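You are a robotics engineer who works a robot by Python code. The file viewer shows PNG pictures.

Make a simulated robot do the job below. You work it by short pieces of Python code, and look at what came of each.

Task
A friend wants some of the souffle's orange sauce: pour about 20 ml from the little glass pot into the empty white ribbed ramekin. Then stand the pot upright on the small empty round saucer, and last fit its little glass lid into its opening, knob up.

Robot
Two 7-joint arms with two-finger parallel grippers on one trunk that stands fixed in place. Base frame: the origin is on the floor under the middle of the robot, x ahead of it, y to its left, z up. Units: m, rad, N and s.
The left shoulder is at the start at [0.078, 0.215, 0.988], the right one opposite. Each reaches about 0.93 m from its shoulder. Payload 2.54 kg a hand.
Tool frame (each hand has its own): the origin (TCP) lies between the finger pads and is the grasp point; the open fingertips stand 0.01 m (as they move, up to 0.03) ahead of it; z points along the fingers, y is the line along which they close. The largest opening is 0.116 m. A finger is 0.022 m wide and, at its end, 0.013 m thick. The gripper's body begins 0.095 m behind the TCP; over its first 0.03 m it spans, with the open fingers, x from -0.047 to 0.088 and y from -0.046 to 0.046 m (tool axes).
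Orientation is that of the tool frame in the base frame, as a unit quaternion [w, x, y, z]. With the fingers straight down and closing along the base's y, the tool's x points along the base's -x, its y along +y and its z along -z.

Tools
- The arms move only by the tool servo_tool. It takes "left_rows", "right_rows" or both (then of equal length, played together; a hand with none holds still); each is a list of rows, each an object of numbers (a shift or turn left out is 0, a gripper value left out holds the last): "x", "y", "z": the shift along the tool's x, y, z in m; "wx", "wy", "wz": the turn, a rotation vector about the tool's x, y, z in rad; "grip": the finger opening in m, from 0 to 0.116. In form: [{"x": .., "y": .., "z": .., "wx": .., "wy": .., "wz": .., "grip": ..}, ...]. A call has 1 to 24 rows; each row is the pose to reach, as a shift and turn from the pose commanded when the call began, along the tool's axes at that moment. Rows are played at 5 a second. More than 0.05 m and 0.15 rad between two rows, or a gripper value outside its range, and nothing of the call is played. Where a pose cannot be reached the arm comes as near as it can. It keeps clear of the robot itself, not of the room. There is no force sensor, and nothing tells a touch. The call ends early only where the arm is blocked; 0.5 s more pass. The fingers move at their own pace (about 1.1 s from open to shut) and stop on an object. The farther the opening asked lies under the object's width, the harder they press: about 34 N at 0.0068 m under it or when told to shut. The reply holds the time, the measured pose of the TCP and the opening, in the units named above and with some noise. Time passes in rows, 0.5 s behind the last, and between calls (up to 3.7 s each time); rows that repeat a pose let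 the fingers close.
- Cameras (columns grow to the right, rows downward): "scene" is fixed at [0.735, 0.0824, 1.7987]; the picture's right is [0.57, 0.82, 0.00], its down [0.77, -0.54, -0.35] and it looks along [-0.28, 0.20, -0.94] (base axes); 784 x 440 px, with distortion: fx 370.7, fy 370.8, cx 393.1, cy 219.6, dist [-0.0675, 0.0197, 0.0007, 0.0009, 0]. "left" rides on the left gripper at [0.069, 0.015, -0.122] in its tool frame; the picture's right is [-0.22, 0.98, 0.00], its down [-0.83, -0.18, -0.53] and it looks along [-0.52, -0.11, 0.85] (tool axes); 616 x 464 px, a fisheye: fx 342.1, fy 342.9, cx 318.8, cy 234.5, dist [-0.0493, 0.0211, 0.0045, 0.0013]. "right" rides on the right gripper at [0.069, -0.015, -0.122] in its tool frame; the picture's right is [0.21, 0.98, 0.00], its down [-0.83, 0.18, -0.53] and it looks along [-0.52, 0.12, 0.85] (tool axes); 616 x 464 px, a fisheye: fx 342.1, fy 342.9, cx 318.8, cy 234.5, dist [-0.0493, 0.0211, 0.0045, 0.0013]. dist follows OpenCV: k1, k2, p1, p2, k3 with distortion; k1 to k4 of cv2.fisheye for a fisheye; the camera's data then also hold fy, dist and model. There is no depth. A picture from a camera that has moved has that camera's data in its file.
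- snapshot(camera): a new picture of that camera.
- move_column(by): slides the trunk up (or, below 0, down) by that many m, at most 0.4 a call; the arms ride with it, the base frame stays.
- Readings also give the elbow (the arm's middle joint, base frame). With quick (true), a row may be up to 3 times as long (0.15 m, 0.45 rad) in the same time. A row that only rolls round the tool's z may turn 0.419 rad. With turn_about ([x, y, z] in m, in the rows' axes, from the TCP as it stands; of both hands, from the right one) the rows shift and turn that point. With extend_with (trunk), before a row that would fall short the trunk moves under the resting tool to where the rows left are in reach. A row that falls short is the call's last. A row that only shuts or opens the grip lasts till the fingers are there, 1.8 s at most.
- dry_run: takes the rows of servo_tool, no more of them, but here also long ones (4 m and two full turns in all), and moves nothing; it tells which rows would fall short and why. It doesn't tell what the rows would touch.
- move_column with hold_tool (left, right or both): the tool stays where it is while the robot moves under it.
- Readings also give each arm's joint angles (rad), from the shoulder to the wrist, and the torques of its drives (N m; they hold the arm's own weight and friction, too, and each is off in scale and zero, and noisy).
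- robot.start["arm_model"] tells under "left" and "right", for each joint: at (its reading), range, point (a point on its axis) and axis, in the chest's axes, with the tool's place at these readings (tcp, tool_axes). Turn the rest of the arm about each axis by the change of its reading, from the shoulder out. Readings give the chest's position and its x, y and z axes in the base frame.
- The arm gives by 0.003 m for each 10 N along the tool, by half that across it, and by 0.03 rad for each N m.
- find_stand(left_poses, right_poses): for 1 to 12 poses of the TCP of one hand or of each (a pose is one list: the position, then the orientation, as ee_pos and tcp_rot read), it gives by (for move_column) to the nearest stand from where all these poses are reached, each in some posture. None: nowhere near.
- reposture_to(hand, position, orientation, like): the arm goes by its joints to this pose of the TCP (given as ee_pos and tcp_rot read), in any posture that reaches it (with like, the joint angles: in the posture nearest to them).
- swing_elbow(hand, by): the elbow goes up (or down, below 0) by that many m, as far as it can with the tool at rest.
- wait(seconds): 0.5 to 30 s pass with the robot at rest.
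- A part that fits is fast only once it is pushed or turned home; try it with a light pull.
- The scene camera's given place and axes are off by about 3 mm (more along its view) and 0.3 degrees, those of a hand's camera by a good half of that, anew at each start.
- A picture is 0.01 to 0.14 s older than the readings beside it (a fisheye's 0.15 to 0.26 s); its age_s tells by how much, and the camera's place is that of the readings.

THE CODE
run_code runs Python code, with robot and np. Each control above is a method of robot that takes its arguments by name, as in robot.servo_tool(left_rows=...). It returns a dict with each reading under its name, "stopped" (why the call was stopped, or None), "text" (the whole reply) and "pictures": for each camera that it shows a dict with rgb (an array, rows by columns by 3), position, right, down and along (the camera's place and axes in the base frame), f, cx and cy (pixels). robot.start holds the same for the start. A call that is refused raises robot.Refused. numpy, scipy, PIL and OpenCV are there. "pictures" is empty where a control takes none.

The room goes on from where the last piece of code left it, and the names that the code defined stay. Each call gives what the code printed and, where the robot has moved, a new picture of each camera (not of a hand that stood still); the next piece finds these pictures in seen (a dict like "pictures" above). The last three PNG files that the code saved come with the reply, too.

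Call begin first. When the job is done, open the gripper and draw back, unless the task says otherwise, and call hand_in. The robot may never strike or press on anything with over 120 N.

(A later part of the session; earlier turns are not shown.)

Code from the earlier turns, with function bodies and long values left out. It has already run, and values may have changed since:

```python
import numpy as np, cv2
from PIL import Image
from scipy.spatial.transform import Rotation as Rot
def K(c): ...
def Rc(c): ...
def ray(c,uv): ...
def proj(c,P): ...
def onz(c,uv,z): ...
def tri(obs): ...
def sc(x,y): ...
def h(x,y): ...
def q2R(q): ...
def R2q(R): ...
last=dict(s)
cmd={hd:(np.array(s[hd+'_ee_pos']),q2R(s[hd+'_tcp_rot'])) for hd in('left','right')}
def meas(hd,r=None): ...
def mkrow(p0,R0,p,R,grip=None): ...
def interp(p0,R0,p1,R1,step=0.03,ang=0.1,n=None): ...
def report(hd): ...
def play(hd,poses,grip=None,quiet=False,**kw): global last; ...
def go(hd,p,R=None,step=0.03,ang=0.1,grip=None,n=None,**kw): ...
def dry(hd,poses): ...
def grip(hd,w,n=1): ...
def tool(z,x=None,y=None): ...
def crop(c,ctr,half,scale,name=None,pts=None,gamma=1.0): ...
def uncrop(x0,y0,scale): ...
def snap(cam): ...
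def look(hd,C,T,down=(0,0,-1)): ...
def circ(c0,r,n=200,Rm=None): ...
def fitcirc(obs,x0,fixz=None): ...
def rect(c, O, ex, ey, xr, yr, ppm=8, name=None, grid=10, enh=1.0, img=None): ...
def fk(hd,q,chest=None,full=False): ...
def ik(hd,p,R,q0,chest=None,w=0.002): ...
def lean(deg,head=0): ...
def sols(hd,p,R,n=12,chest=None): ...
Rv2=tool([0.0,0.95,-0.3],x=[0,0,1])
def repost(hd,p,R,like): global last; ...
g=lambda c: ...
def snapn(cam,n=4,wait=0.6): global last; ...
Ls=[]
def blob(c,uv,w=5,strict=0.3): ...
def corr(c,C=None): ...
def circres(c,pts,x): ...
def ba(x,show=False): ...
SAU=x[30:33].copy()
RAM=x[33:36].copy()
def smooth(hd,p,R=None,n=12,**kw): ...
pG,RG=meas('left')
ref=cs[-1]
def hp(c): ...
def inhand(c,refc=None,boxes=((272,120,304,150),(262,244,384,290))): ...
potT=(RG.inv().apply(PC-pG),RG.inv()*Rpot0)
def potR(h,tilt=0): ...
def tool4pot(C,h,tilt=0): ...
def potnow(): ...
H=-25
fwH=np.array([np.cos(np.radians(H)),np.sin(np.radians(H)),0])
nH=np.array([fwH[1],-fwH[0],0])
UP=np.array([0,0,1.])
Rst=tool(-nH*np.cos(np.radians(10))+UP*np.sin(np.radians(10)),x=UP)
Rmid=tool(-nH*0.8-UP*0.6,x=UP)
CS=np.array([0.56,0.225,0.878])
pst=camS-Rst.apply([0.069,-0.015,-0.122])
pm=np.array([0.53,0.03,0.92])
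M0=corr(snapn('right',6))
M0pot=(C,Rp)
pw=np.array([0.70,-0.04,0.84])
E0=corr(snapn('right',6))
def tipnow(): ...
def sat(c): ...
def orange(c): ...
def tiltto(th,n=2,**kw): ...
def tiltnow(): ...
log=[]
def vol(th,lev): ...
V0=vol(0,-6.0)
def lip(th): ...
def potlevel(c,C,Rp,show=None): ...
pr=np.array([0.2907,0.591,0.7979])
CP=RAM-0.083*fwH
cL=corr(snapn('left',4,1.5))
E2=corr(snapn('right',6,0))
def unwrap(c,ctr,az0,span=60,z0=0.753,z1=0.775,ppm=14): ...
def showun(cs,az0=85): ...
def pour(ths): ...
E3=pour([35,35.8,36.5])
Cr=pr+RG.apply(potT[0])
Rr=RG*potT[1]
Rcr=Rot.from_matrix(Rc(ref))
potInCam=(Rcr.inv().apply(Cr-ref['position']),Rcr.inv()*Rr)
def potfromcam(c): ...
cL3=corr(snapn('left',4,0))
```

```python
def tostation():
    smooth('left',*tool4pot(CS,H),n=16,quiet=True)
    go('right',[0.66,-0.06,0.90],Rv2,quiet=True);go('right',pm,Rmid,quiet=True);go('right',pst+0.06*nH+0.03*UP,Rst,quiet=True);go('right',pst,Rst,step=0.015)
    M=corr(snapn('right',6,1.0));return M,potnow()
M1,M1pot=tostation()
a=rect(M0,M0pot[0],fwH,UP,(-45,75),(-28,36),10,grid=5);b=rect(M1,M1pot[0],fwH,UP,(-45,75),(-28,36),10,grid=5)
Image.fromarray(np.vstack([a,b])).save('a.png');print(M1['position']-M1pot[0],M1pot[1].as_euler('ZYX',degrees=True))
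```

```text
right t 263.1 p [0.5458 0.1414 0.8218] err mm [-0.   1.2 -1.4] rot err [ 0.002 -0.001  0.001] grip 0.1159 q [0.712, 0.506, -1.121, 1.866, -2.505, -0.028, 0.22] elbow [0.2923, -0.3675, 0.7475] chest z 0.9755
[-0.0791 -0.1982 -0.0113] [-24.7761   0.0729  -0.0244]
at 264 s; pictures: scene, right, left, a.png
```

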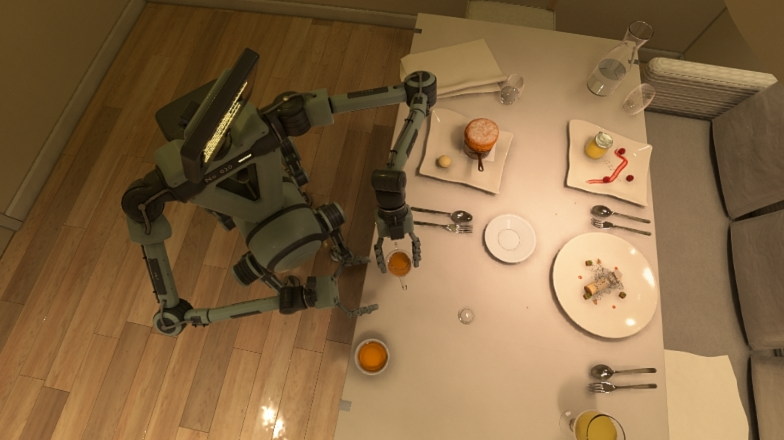

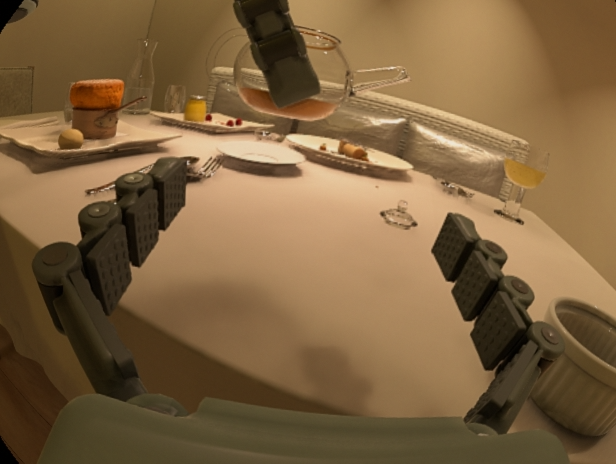

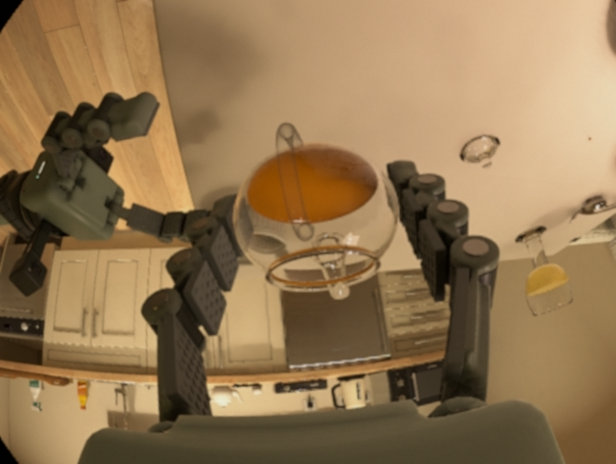

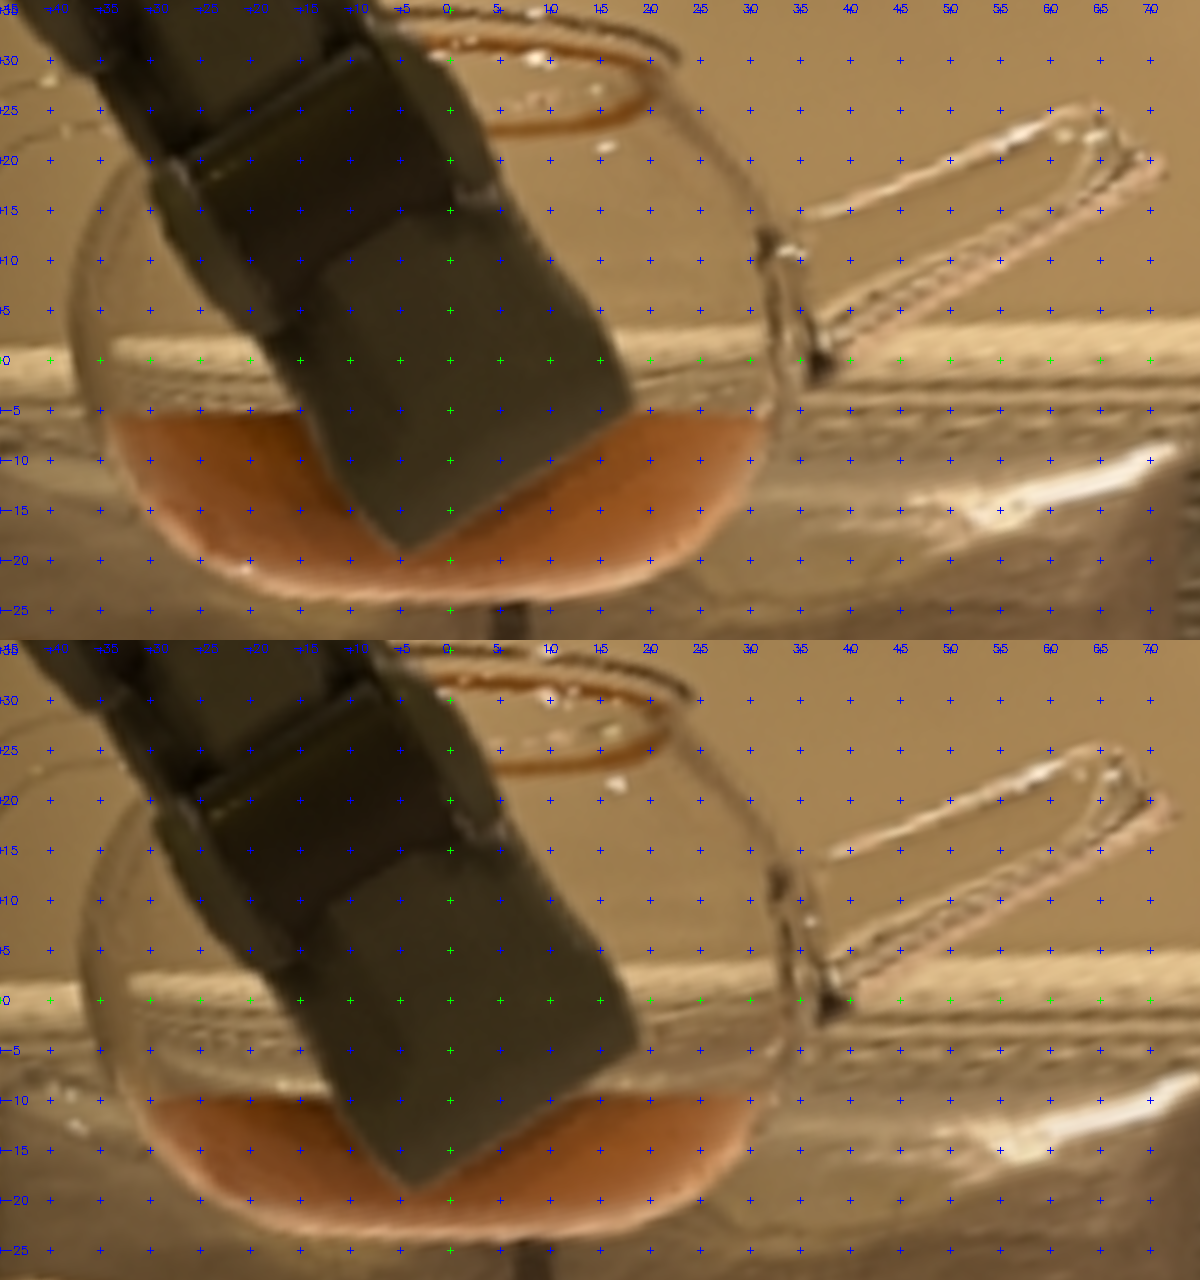

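```python
def towatch():
    go('right',pst+0.06*nH+0.03*UP,Rst,quiet=True);go('right',pm,Rmid,quiet=True);go('right',[0.66,-0.06,0.90],Rv2,quiet=True);go('right',pw,Rv2,step=0.015)
towatch()
CP=RAM-0.079*fwH;CP[2]=0.837
print(dry('left',[tool4pot(CP,H,0),tool4pot(CP,H,47)])['stopped'])
smooth('left',*tool4pot(CP-0.036*fwH+0.015*UP,H,0),n=16)
E3b=corr(snapn('right',6))
def pour(ths):
    smooth('left',*tool4pot(CP+0.002*UP,H,10),n=8,quiet=True)
    smooth('left',*tool4pot(CP,H,ths[0]-4),n=10,quiet=True)
    tiltto(ths[0]-1.5,4)
    for th in ths:
        tiltto(th,3);c=corr(snapn('right',2,2.5));log.append((th,tiltnow(),last['time_s'],c))
        print(th,round(tiltnow(),2),last['time_s'])
    crop(c,(280,170),130,4,'b.png')
    smooth('left',*tool4pot(CP+0.002*UP,H,15),n=8,quiet=True)
    smooth('left',*tool4pot(CP-0.036*fwH+0.015*UP,H,0),n=10)
    cL=corr(snapn('left',4,1.5));h2=potlevel(cL,*potfromcam(cL));print(np.round(h2,1))
    d=np.nanmedian(h2[9:24])+7.4;print(d,V0-vol(0,-6+d),inhand(cL))
    return corr(snapn('right',6,0)),cL
E4,cL4=pour([37.5,39,40.5,42]);showun([E0,E3b,E4])
for c in (E3,E3b,E4):
    a,z=unwrap(c,RAM,95,25);m=a.astype(float).mean(1);v=m[:,0]-m[:,2];print(z[np.argmax(v>70)]*1000)
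```

```text
right t 270.5 p [ 0.6995 -0.0393  0.8397] err mm [-0.5  0.7 -0.3] rot err [ 0.002 -0.001 -0.001] grip 0.1159 q [1.18, 0.48, -0.927, 0.984, -0.915, 1.293, -1.307] elbow [0.376, -0.3619, 0.8697] chest z 0.9755
every row is in reach
None
left t 273.9 p [0.59   0.0882 0.8621] err mm [-1.2 -0.7 -0.1] rot err [-0.     0.001  0.006] grip 0.0721 q [1.6, 0.784, -1.379, 1.986, 1.274, -1.347, 0.789] elbow [0.3394, 0.4465, 0.9958] chest z 0.9833
37.5 37.39 283.5
39 38.91 287.1
40.5 40.58 290.8
42 42.07 294.3
crop origin 150 40 scale 4
left t 298.4 p [0.5907 0.0898 0.8631] err mm [-0.5  0.9  0.9] rot err [0.001 0.001 0.002] grip 0.0721 q [1.672, 0.792, -1.459, 1.984, 1.307, -1.299, 0.799] elbow [0.3344, 0.4499, 1.0093] chest z 0.9818
[-13.3 -13.4 -13.4 -13.4 -13.4 -13.5 -13.3 -13.9 -14.7 -13.1 -13.  -12.9
 -12.9 -12.9 -12.9 -12.9 -12.8 -12.8 -12.8 -12.8 -12.9 -12.9 -12.7 -12.6
 -12.5 -12.4 -12.3 -12.2 -12.1 -12.2]
-5.4853916091927974 17.13056826484654 [(0.1, 0.7, 0.89), (0.1, 0.1, 0.51)]
762.4999999999931
763.2857142857077
764.2142857142798
at 300 s; pictures: scene, right, left, b.png, a.png
```

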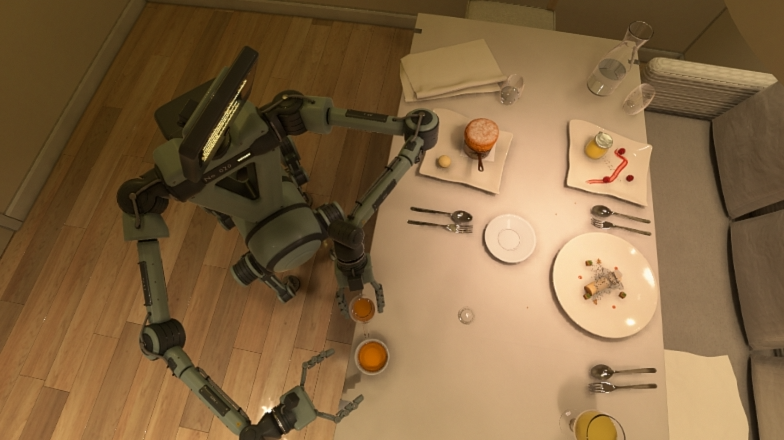

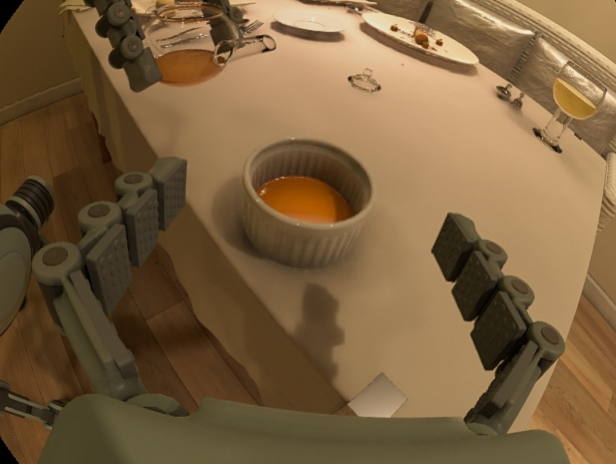

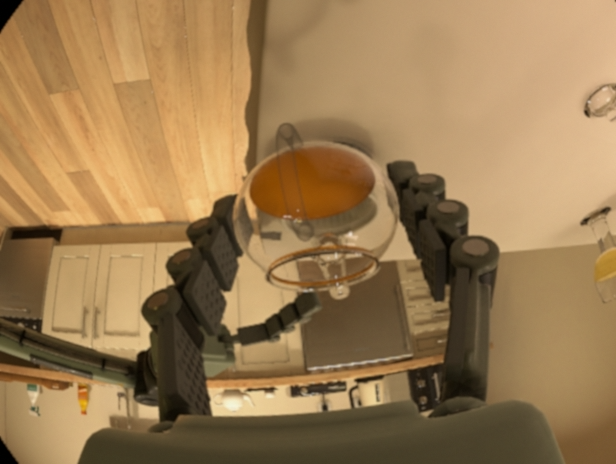

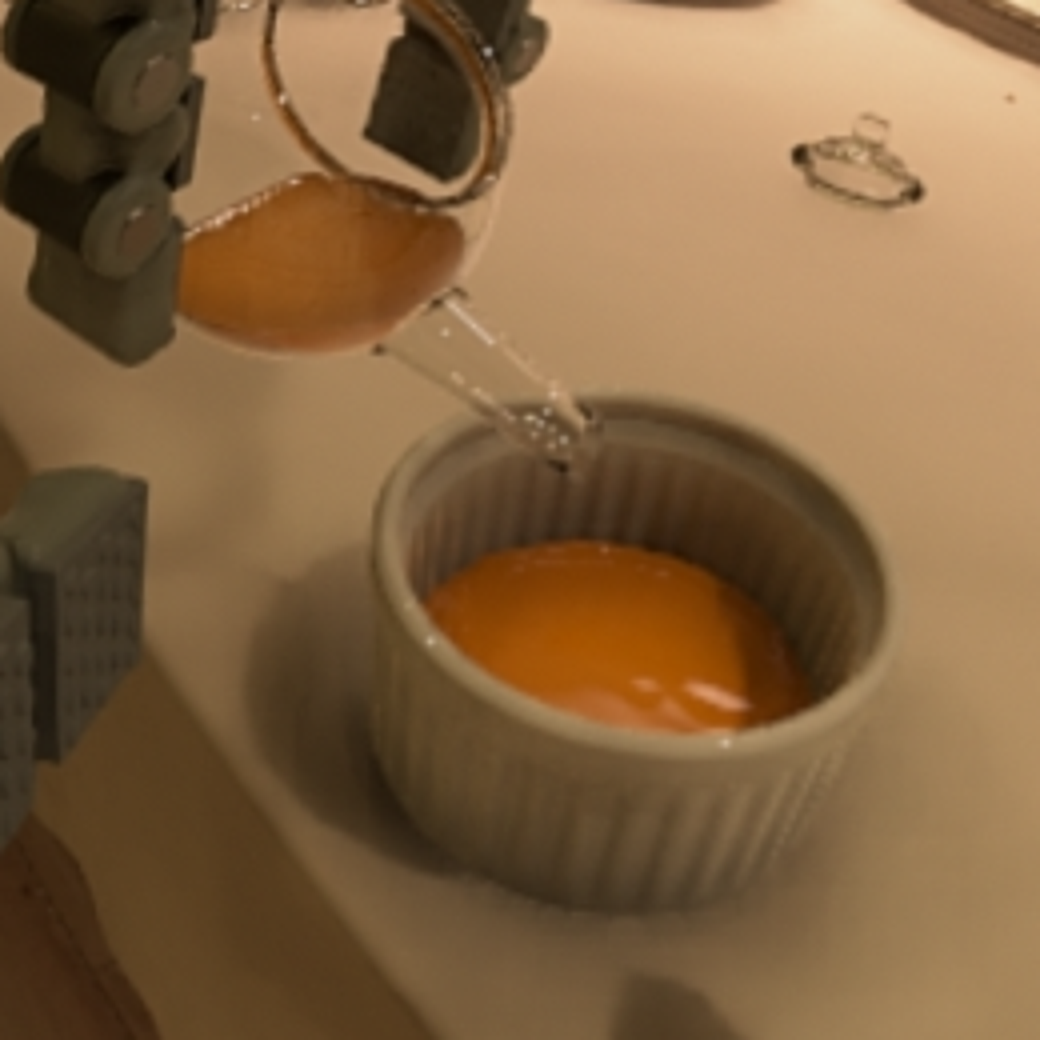

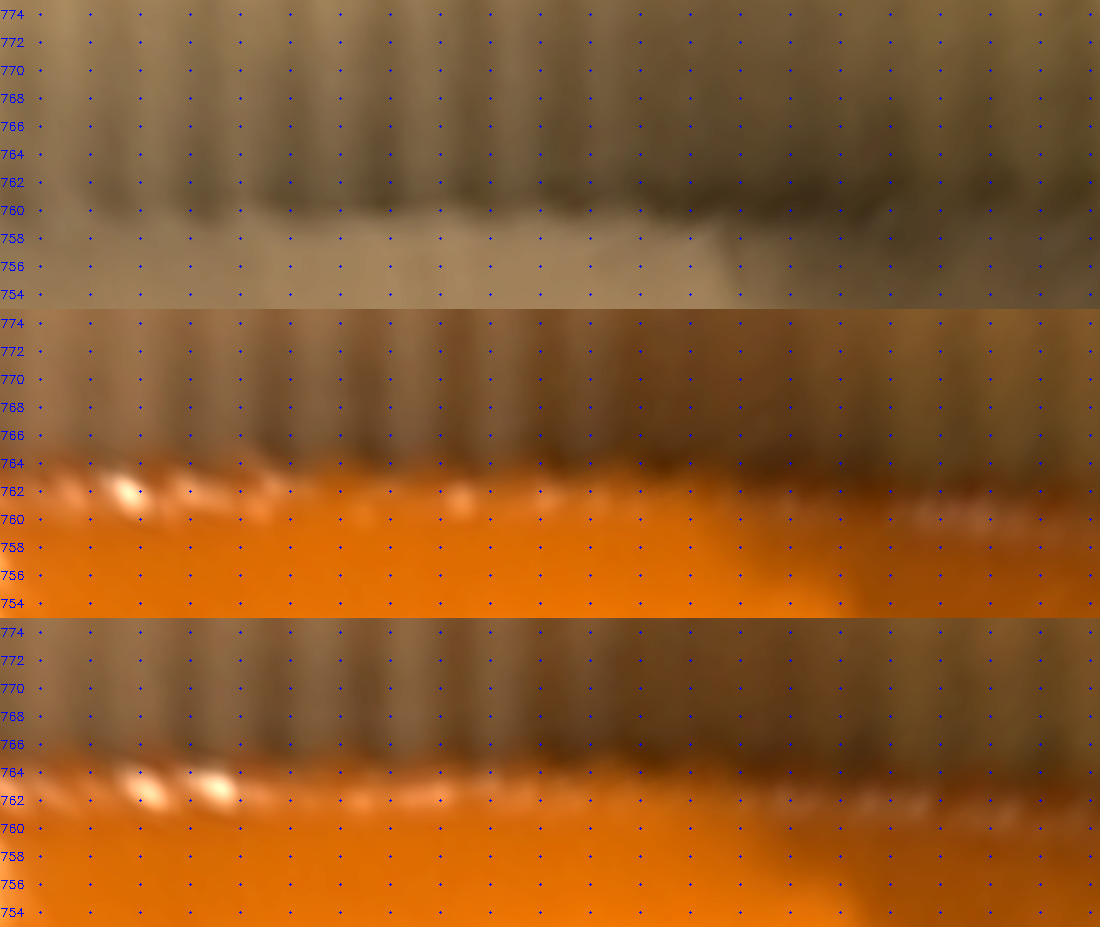

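```python
CP=RAM-0.077*fwH;CP[2]=0.839
E5,cL5=pour([43.2,44.3,45.3]);showun([E0,E4,E5])
for c in (E3b,E4,E5):
    a,z=unwrap(c,RAM,95,25);m=a.astype(float).mean(1);v=m[:,0]-m[:,2];print(z[np.argmax(v>70)]*1000,c['position'])
```

```text
43.2 42.9 308.5
44.3 44.13 311.7
45.3 45.23 315.1
crop origin 150 40 scale 4
left t 319.3 p [0.5917 0.0875 0.8643] err mm [-1.3 -0.6  0.1] rot err [-0.002  0.002 -0.001] grip 0.0721 q [1.676, 0.791, -1.466, 1.979, 1.309, -1.292, 0.798] elbow [0.3371, 0.4525, 1.0169] chest z 0.9836
[-14.2 -14.3 -14.4 -14.6 -14.6 -14.9 -15.1 -14.5 -14.5 -13.8 -13.8 -13.8
 -13.8 -13.7 -13.7 -13.7 -13.7 -13.7 -13.7 -13.8 -13.9 -13.7 -13.5 -13.5
 -13.3 -13.2 -13.1 -13.  -13.  -13. ]
-6.340993735343483 19.559818657145446 [(0.1, 0.8, 0.88), (0.1, 0.2, 0.47)]
763.2857142857077 [ 0.6869 -0.1333  0.9399]
764.2142857142798 [ 0.687  -0.1333  0.9398]
764.7857142857087 [ 0.687  -0.1333  0.9398]
at 321 s; pictures: scene, b.png, a.png
```

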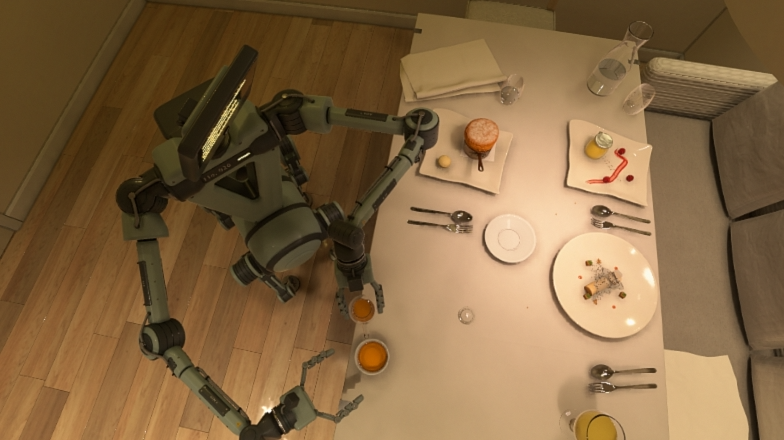

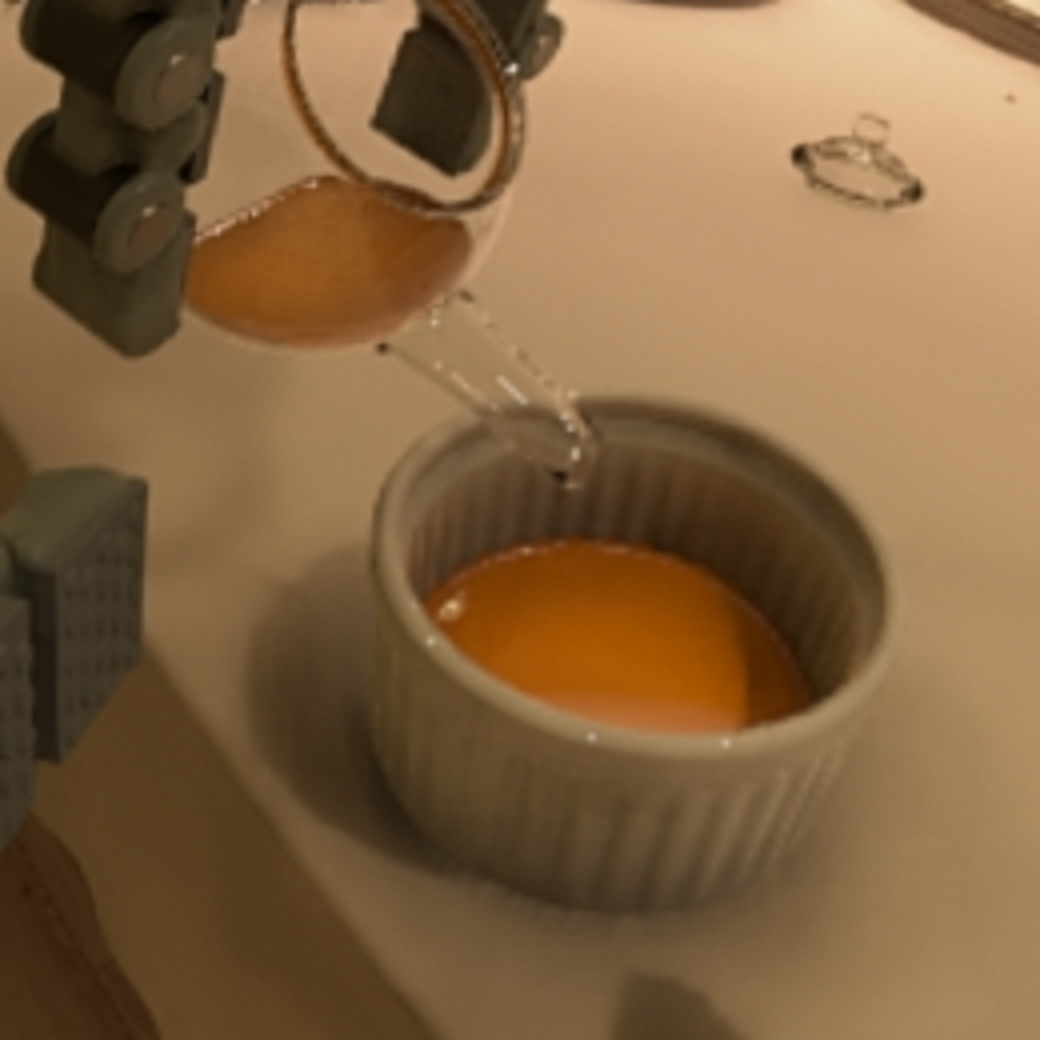

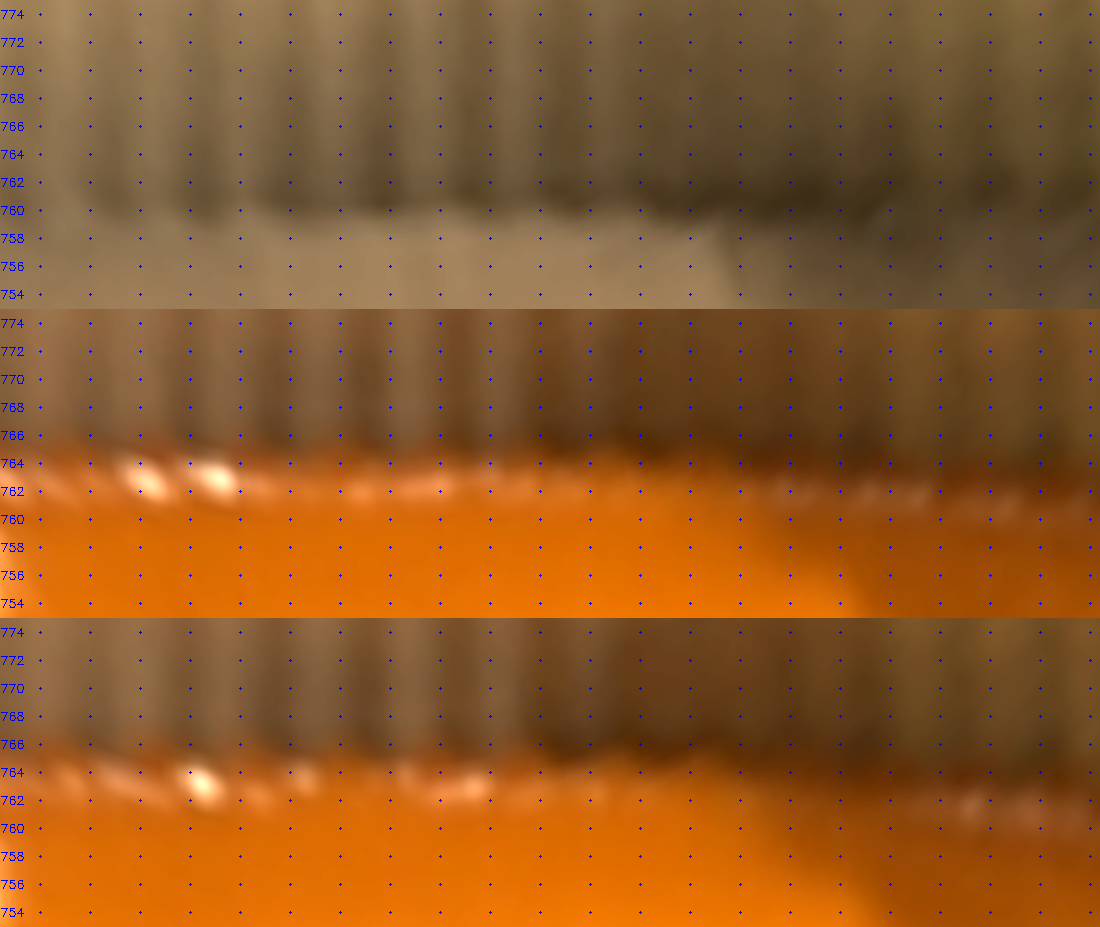

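```python
last=robot.wait(seconds=0.5);report('left');report('right')
assert np.linalg.norm(meas('left')[0]-cmd['left'][0])<0.004 and np.linalg.norm(meas('right')[0]-cmd['right'][0])<0.004
M2,M2pot=tostation()
a=rect(M0,M0pot[0],fwH,UP,(-45,45),(-28,6),13,grid=5);b=rect(M2,M2pot[0],fwH,UP,(-45,45),(-28,6),13,grid=5)
Image.fromarray(np.vstack([a,b])).save('a.png');print(M2['position']-M2pot[0],M2pot[1].as_euler('ZYX',degrees=True))
```

```text
left t 321.3 p [0.5919 0.0874 0.864 ] err mm [-1.1 -0.7 -0.2] rot err [-0.002  0.002 -0.001] grip 0.0721 q [1.676, 0.789, -1.466, 1.979, 1.309, -1.29, 0.796] elbow [0.3335, 0.4505, 1.0103] chest z 0.9835
right t 321.3 p [ 0.6997 -0.0393  0.8396] err mm [-0.3  0.7 -0.4] rot err [ 0.002 -0.002 -0.005] grip 0.1159 q [1.169, 0.478, -0.927, 0.981, -0.916, 1.288, -1.319] elbow [0.3758, -0.363, 0.8716] chest z 0.9835
right t 331.3 p [0.5451 0.1402 0.8227] err mm [-0.7  0.  -0.5] rot err [-0.    -0.     0.001] grip 0.1159 q [0.7, 0.508, -1.136, 1.848, -2.426, -0.056, 0.127] elbow [0.2878, -0.3687, 0.7547] chest z 0.9884
[-0.0789 -0.1981 -0.0115] [-25.0779   0.0078  -0.1689]
at 332 s; pictures: scene, right, left, a.png
```

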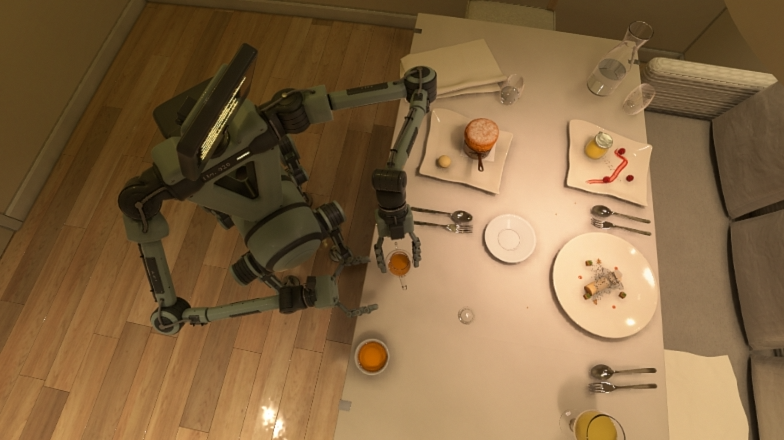

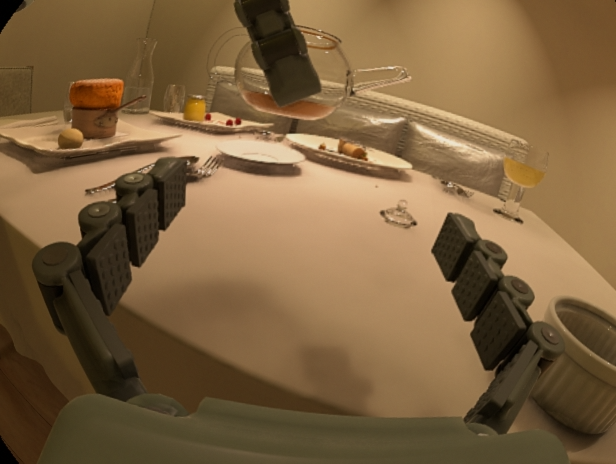

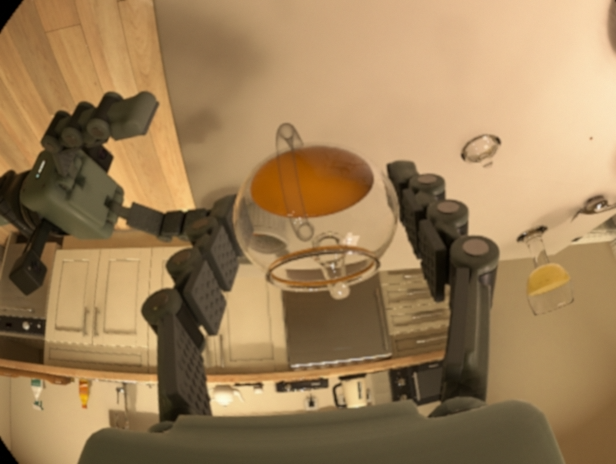

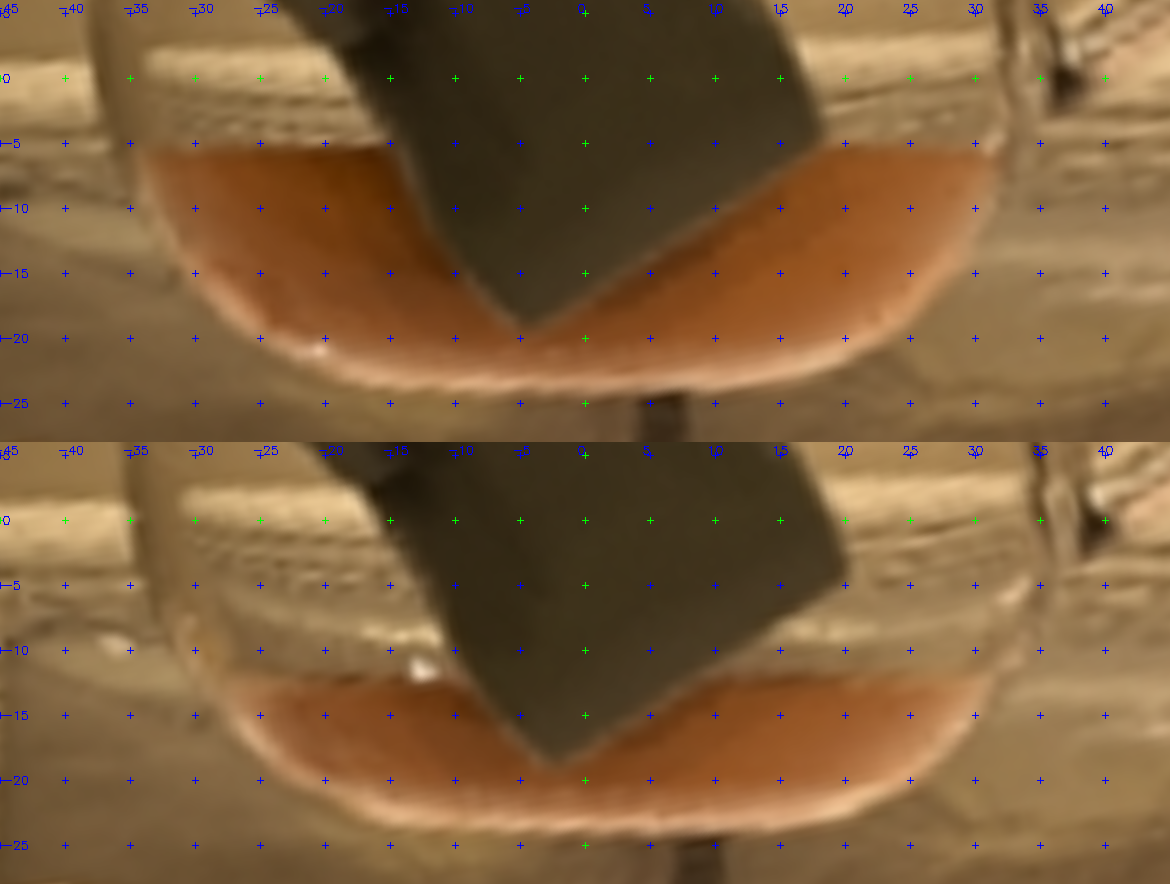

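```python
go('right',pst+0.07*nH+0.03*UP,Rst,quiet=True)
Lsc=[corr(c) for c in Ls]
ims=[rect(c,[SAU[0],SAU[1],0.766],[1,0,0],[0,1,0],(-90,90),(-90,90),3.3,enh=2) for c in [Lsc[0],Lsc[1],Lsc[2],Lsc[4]]]
Image.fromarray(np.vstack([np.hstack(ims[:2]),np.hstack(ims[2:])])).save('a.png')
n_=SAU-M2['position'];n_[2]=0;n_/=np.linalg.norm(n_)
rect(M2,SAU*[1,1,0]+[0,0,0.75],[n_[1],-n_[0],0],UP,(-90,90),(-30,45),7,'b.png',enh=1.5);
```

```text
at 333 s; pictures: scene, right, a.png, b.png
```

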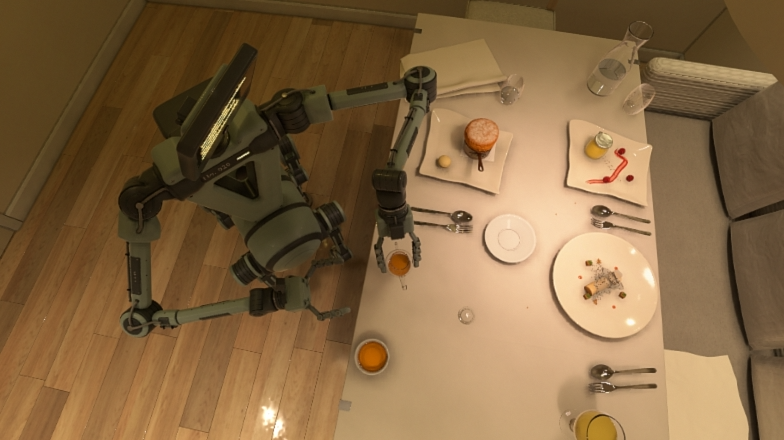

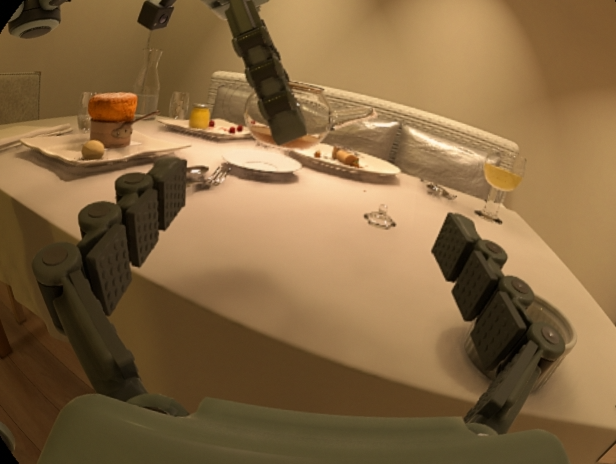

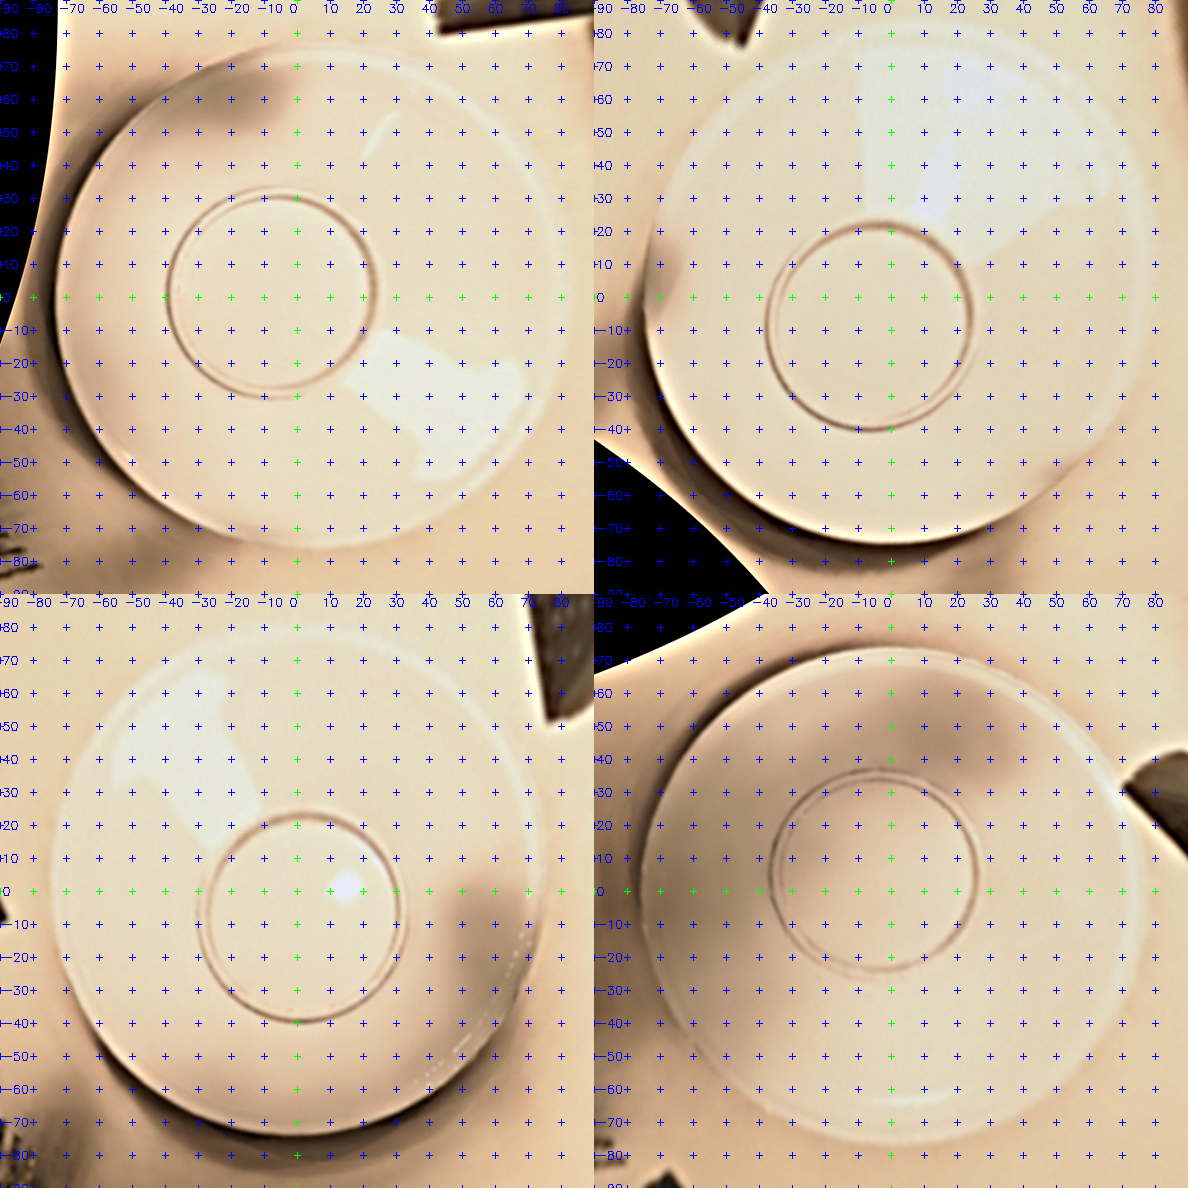

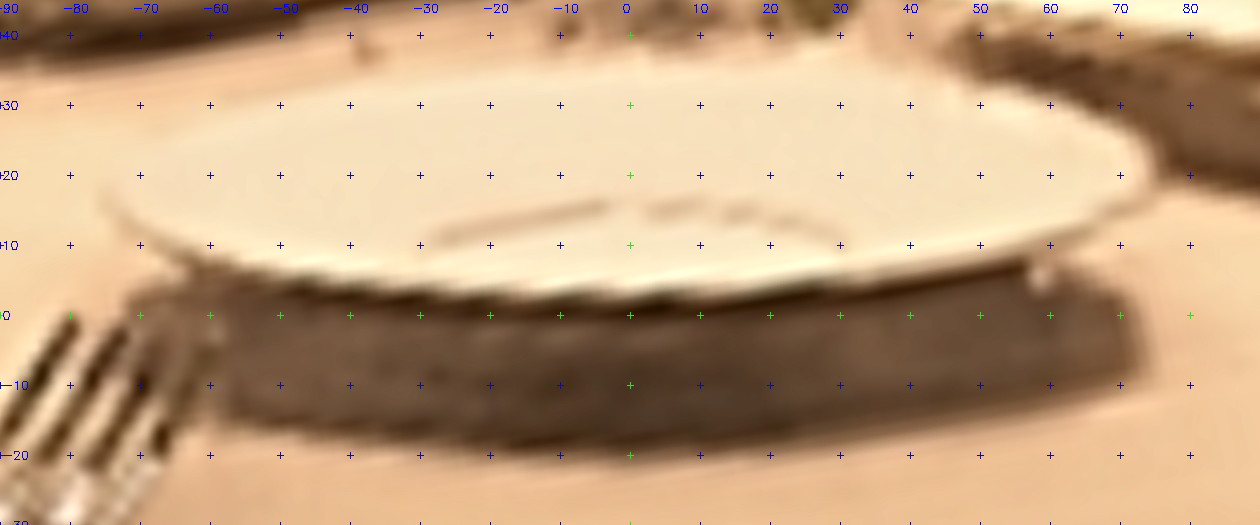

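```python
HS=10
tgt=np.array([SAU[0],SAU[1],0.80])
r=dry('left',[tool4pot([0.64,0.45,0.84],0),tool4pot(tgt,HS),tool4pot(tgt-0.026*UP,HS)])
assert 'every row' in r['text']
smooth('left',*tool4pot([0.655,0.52,0.835],HS),n=20)
smooth('left',*tool4pot(tgt,HS),n=8)
c=corr(snapn('left',4));print(inhand(c),potfromcam(c)[0],potfromcam(c)[1].as_euler('ZYX',degrees=True),last['left_joint torques'])
crop(c,(315,190),140,4,'a.png',pts=[(circ(SAU,0.0325,60),(0,0,255))])
crop(corr(snapn('scene',4,0)),SAU,45,11,'b.png');
```

```text
every row is in reach
left t 337.8 p [0.6458 0.5188 0.846 ] err mm [-2.5  0.2  0.8] rot err [-0.     0.002  0.003] grip 0.0721 q [1.527, 1.302, -1.37, 1.517, 1.326, -1.203, 0.412] elbow [0.1915, 0.5475, 0.9892] chest z 0.9905
left t 339.8 p [0.6561 0.5511 0.8111] err mm [-1.7  1.2  0.9] rot err [0.    0.002 0.002] grip 0.0721 q [1.491, 1.295, -1.414, 1.414, 1.36, -1.103, 0.326] elbow [0.1925, 0.5468, 0.9842] chest z 0.9892
[(0.1, 0.6, 0.95), (-0.1, 0.2, 0.62)] [0.6621 0.5503 0.7993] [10.0831  0.3818  0.2322] [14.42, 0.32, 9.25, 0.03, -0.36, 1.01, 0.01]
crop origin 175 50 scale 4
crop origin 464 194 scale 11
at 340 s; pictures: scene, left, a.png, b.png
```

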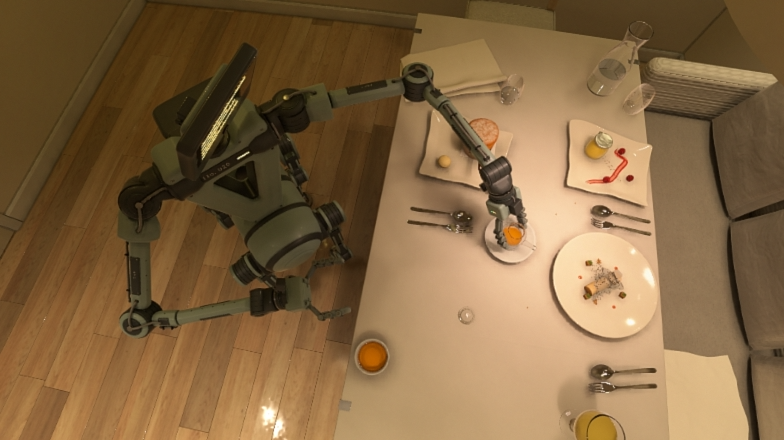

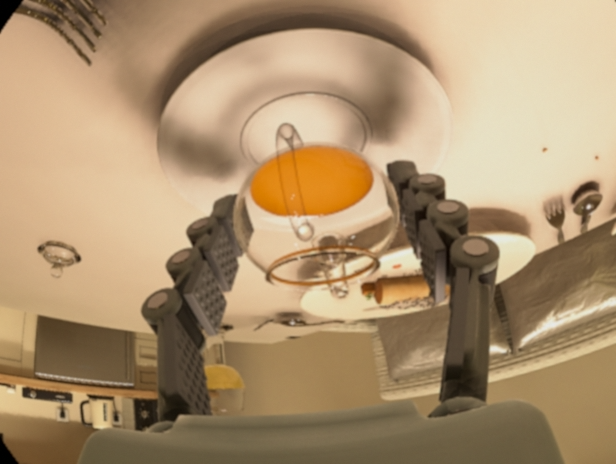

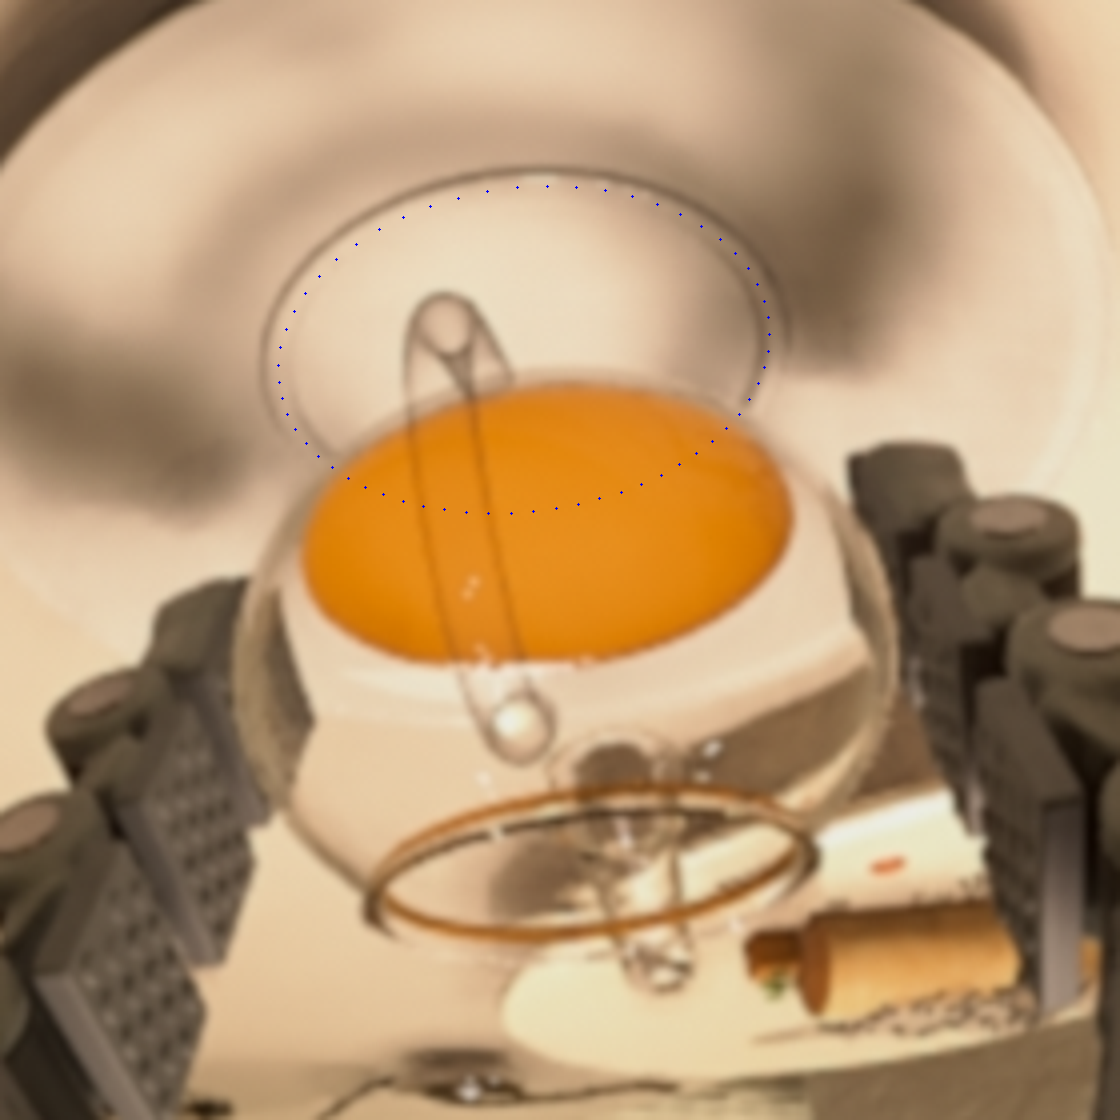

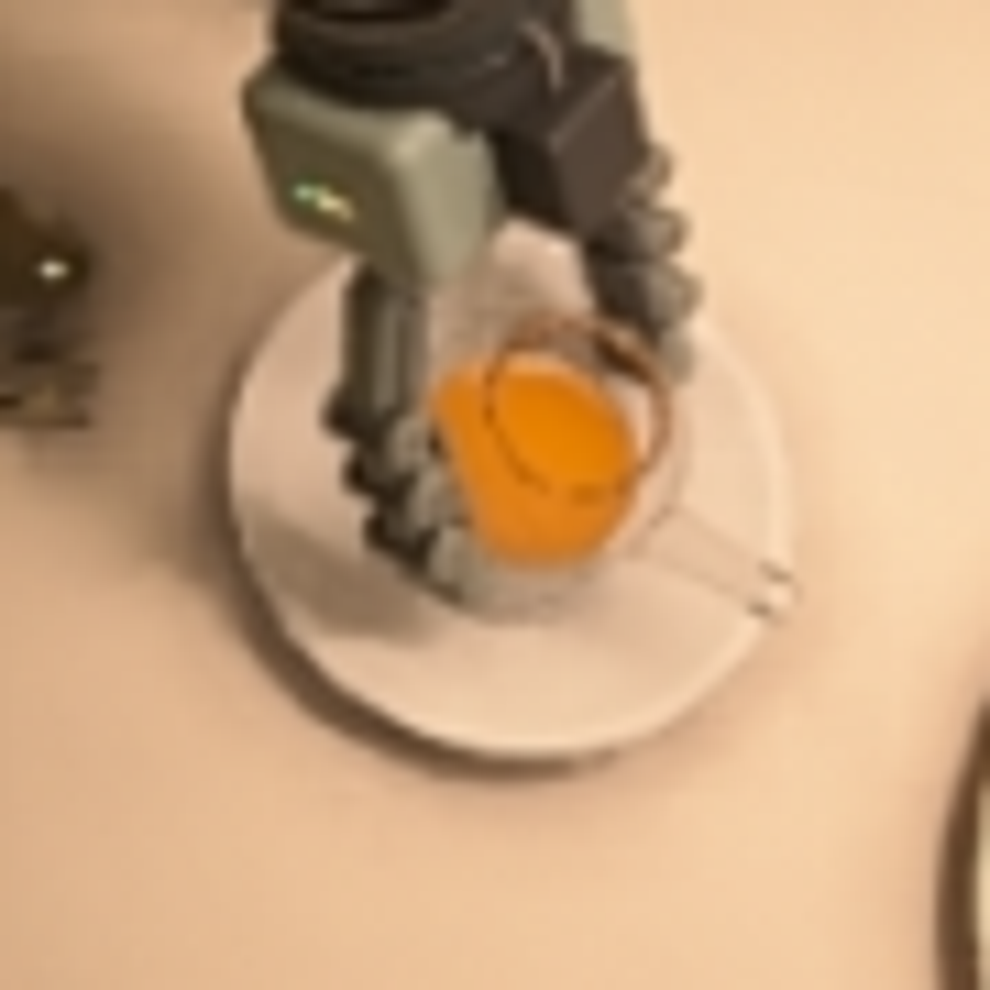

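```python
def torq(n=2):
    global last
    T=[]
    for i in range(n): last=robot.wait(seconds=0.5);T.append(last['left_joint torques'])
    return np.mean(T,0)
smooth('left',*tool4pot([SAU[0],SAU[1],0.785],HS),n=6)
T0=torq(3);print(np.round(T0,2))
for z in np.arange(0.784,0.7745,-0.001):
    go('left',*tool4pot([SAU[0],SAU[1],z],HS),n=1,quiet=True);T=torq(2);c=corr(snapn('left',1,0))
    print(round(z,4),potfromcam(c)[0],np.round(T-T0,2),inhand(c)[0])
    if T0[5]-T[5]>0.2: break
```

```text
left t 341.7 p [0.6559 0.5507 0.7949] err mm [-1.9  0.8 -0.3] rot err [0.    0.002 0.002] grip 0.0721 q [1.461, 1.297, -1.419, 1.415, 1.353, -1.068, 0.335] elbow [0.1914, 0.547, 0.9777] chest z 0.9892
[14.3   1.42  9.37  0.   -0.38  1.   -0.03]
0.784 [0.6621 0.5499 0.7834] [-0.04 -0.02  0.02  0.18 -0.02 -0.04  0.01] (-0.2, 0.5, 0.84)
0.783 [0.6641 0.5518 0.7836] [-0.01 -0.11  0.02  0.31 -0.01 -0.02 -0.01] (-0.1, 0.4, 0.84)
0.782 [0.6631 0.5509 0.7815] [-0.06  0.17  0.06  0.16 -0.   -0.05 -0.02] (0.1, 0.5, 0.83)
0.781 [0.6629 0.551  0.7796] [-0.42  0.73 -0.2   0.34  0.04 -0.14  0.01] (0.1, 0.7, 0.83)
0.78 [0.6636 0.5502 0.7805] [-1.62  0.55 -1.36  0.08  0.13 -0.3  -0.03] (0.1, 0.7, 0.83)
at 351 s; pictures: scene, left
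```

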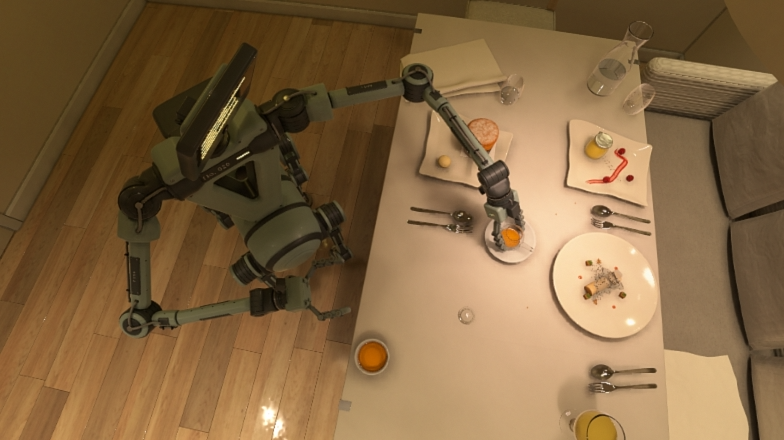

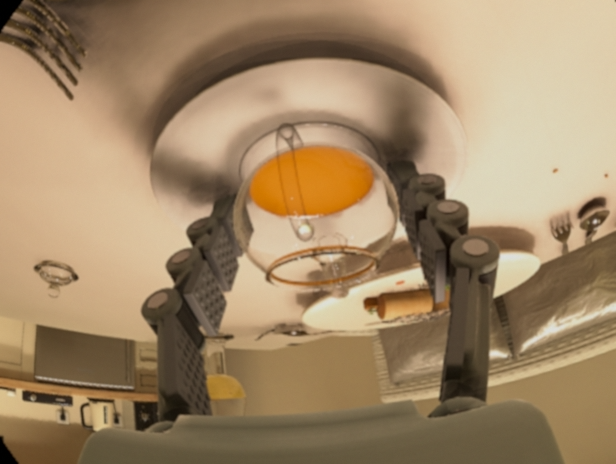

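```python
c0=corr(snapn('left',2,0))
grip('left',0.078,2);c1=corr(snapn('left',2));print(inhand(c1),np.round(torq(1)-T0,2))
grip('left',0.092,2);c2=corr(snapn('left',2));print(inhand(c2),np.round(torq(1)-T0,2))
Image.fromarray(np.hstack([crop(c,(315,195),120,2) for c in (c0,c1,c2)])).save('a.png')
```

```text
left t 351.8 p [0.6572 0.5502 0.7911] err mm [-0.6  0.3  0.9] rot err [ 0.001 -0.     0.002] grip 0.0779 q [1.45, 1.297, -1.421, 1.415, 1.349, -1.054, 0.339] elbow [0.19, 0.547, 0.9804] chest z 0.9892
[(-2.5, -7.2, 0.74), (-0.3, -0.7, 0.4)] [-0.58  0.59 -0.39  0.21  0.07 -0.11  0.03]
left t 353.9 p [0.6573 0.5501 0.7912] err mm [-0.5  0.2  1. ] rot err [ 0.001 -0.     0.002] grip 0.0921 q [1.45, 1.297, -1.421, 1.415, 1.349, -1.054, 0.339] elbow [0.19, 0.547, 0.9804] chest z 0.9892
[(-2.6, -7.2, 0.74), (-0.4, -0.7, 0.4)] [-0.41  0.21 -0.52 -0.07  0.01 -0.08 -0.  ]
crop origin 195 75 scale 2
crop origin 195 75 scale 2
crop origin 195 75 scale 2
at 355 s; pictures: scene, left, a.png
```

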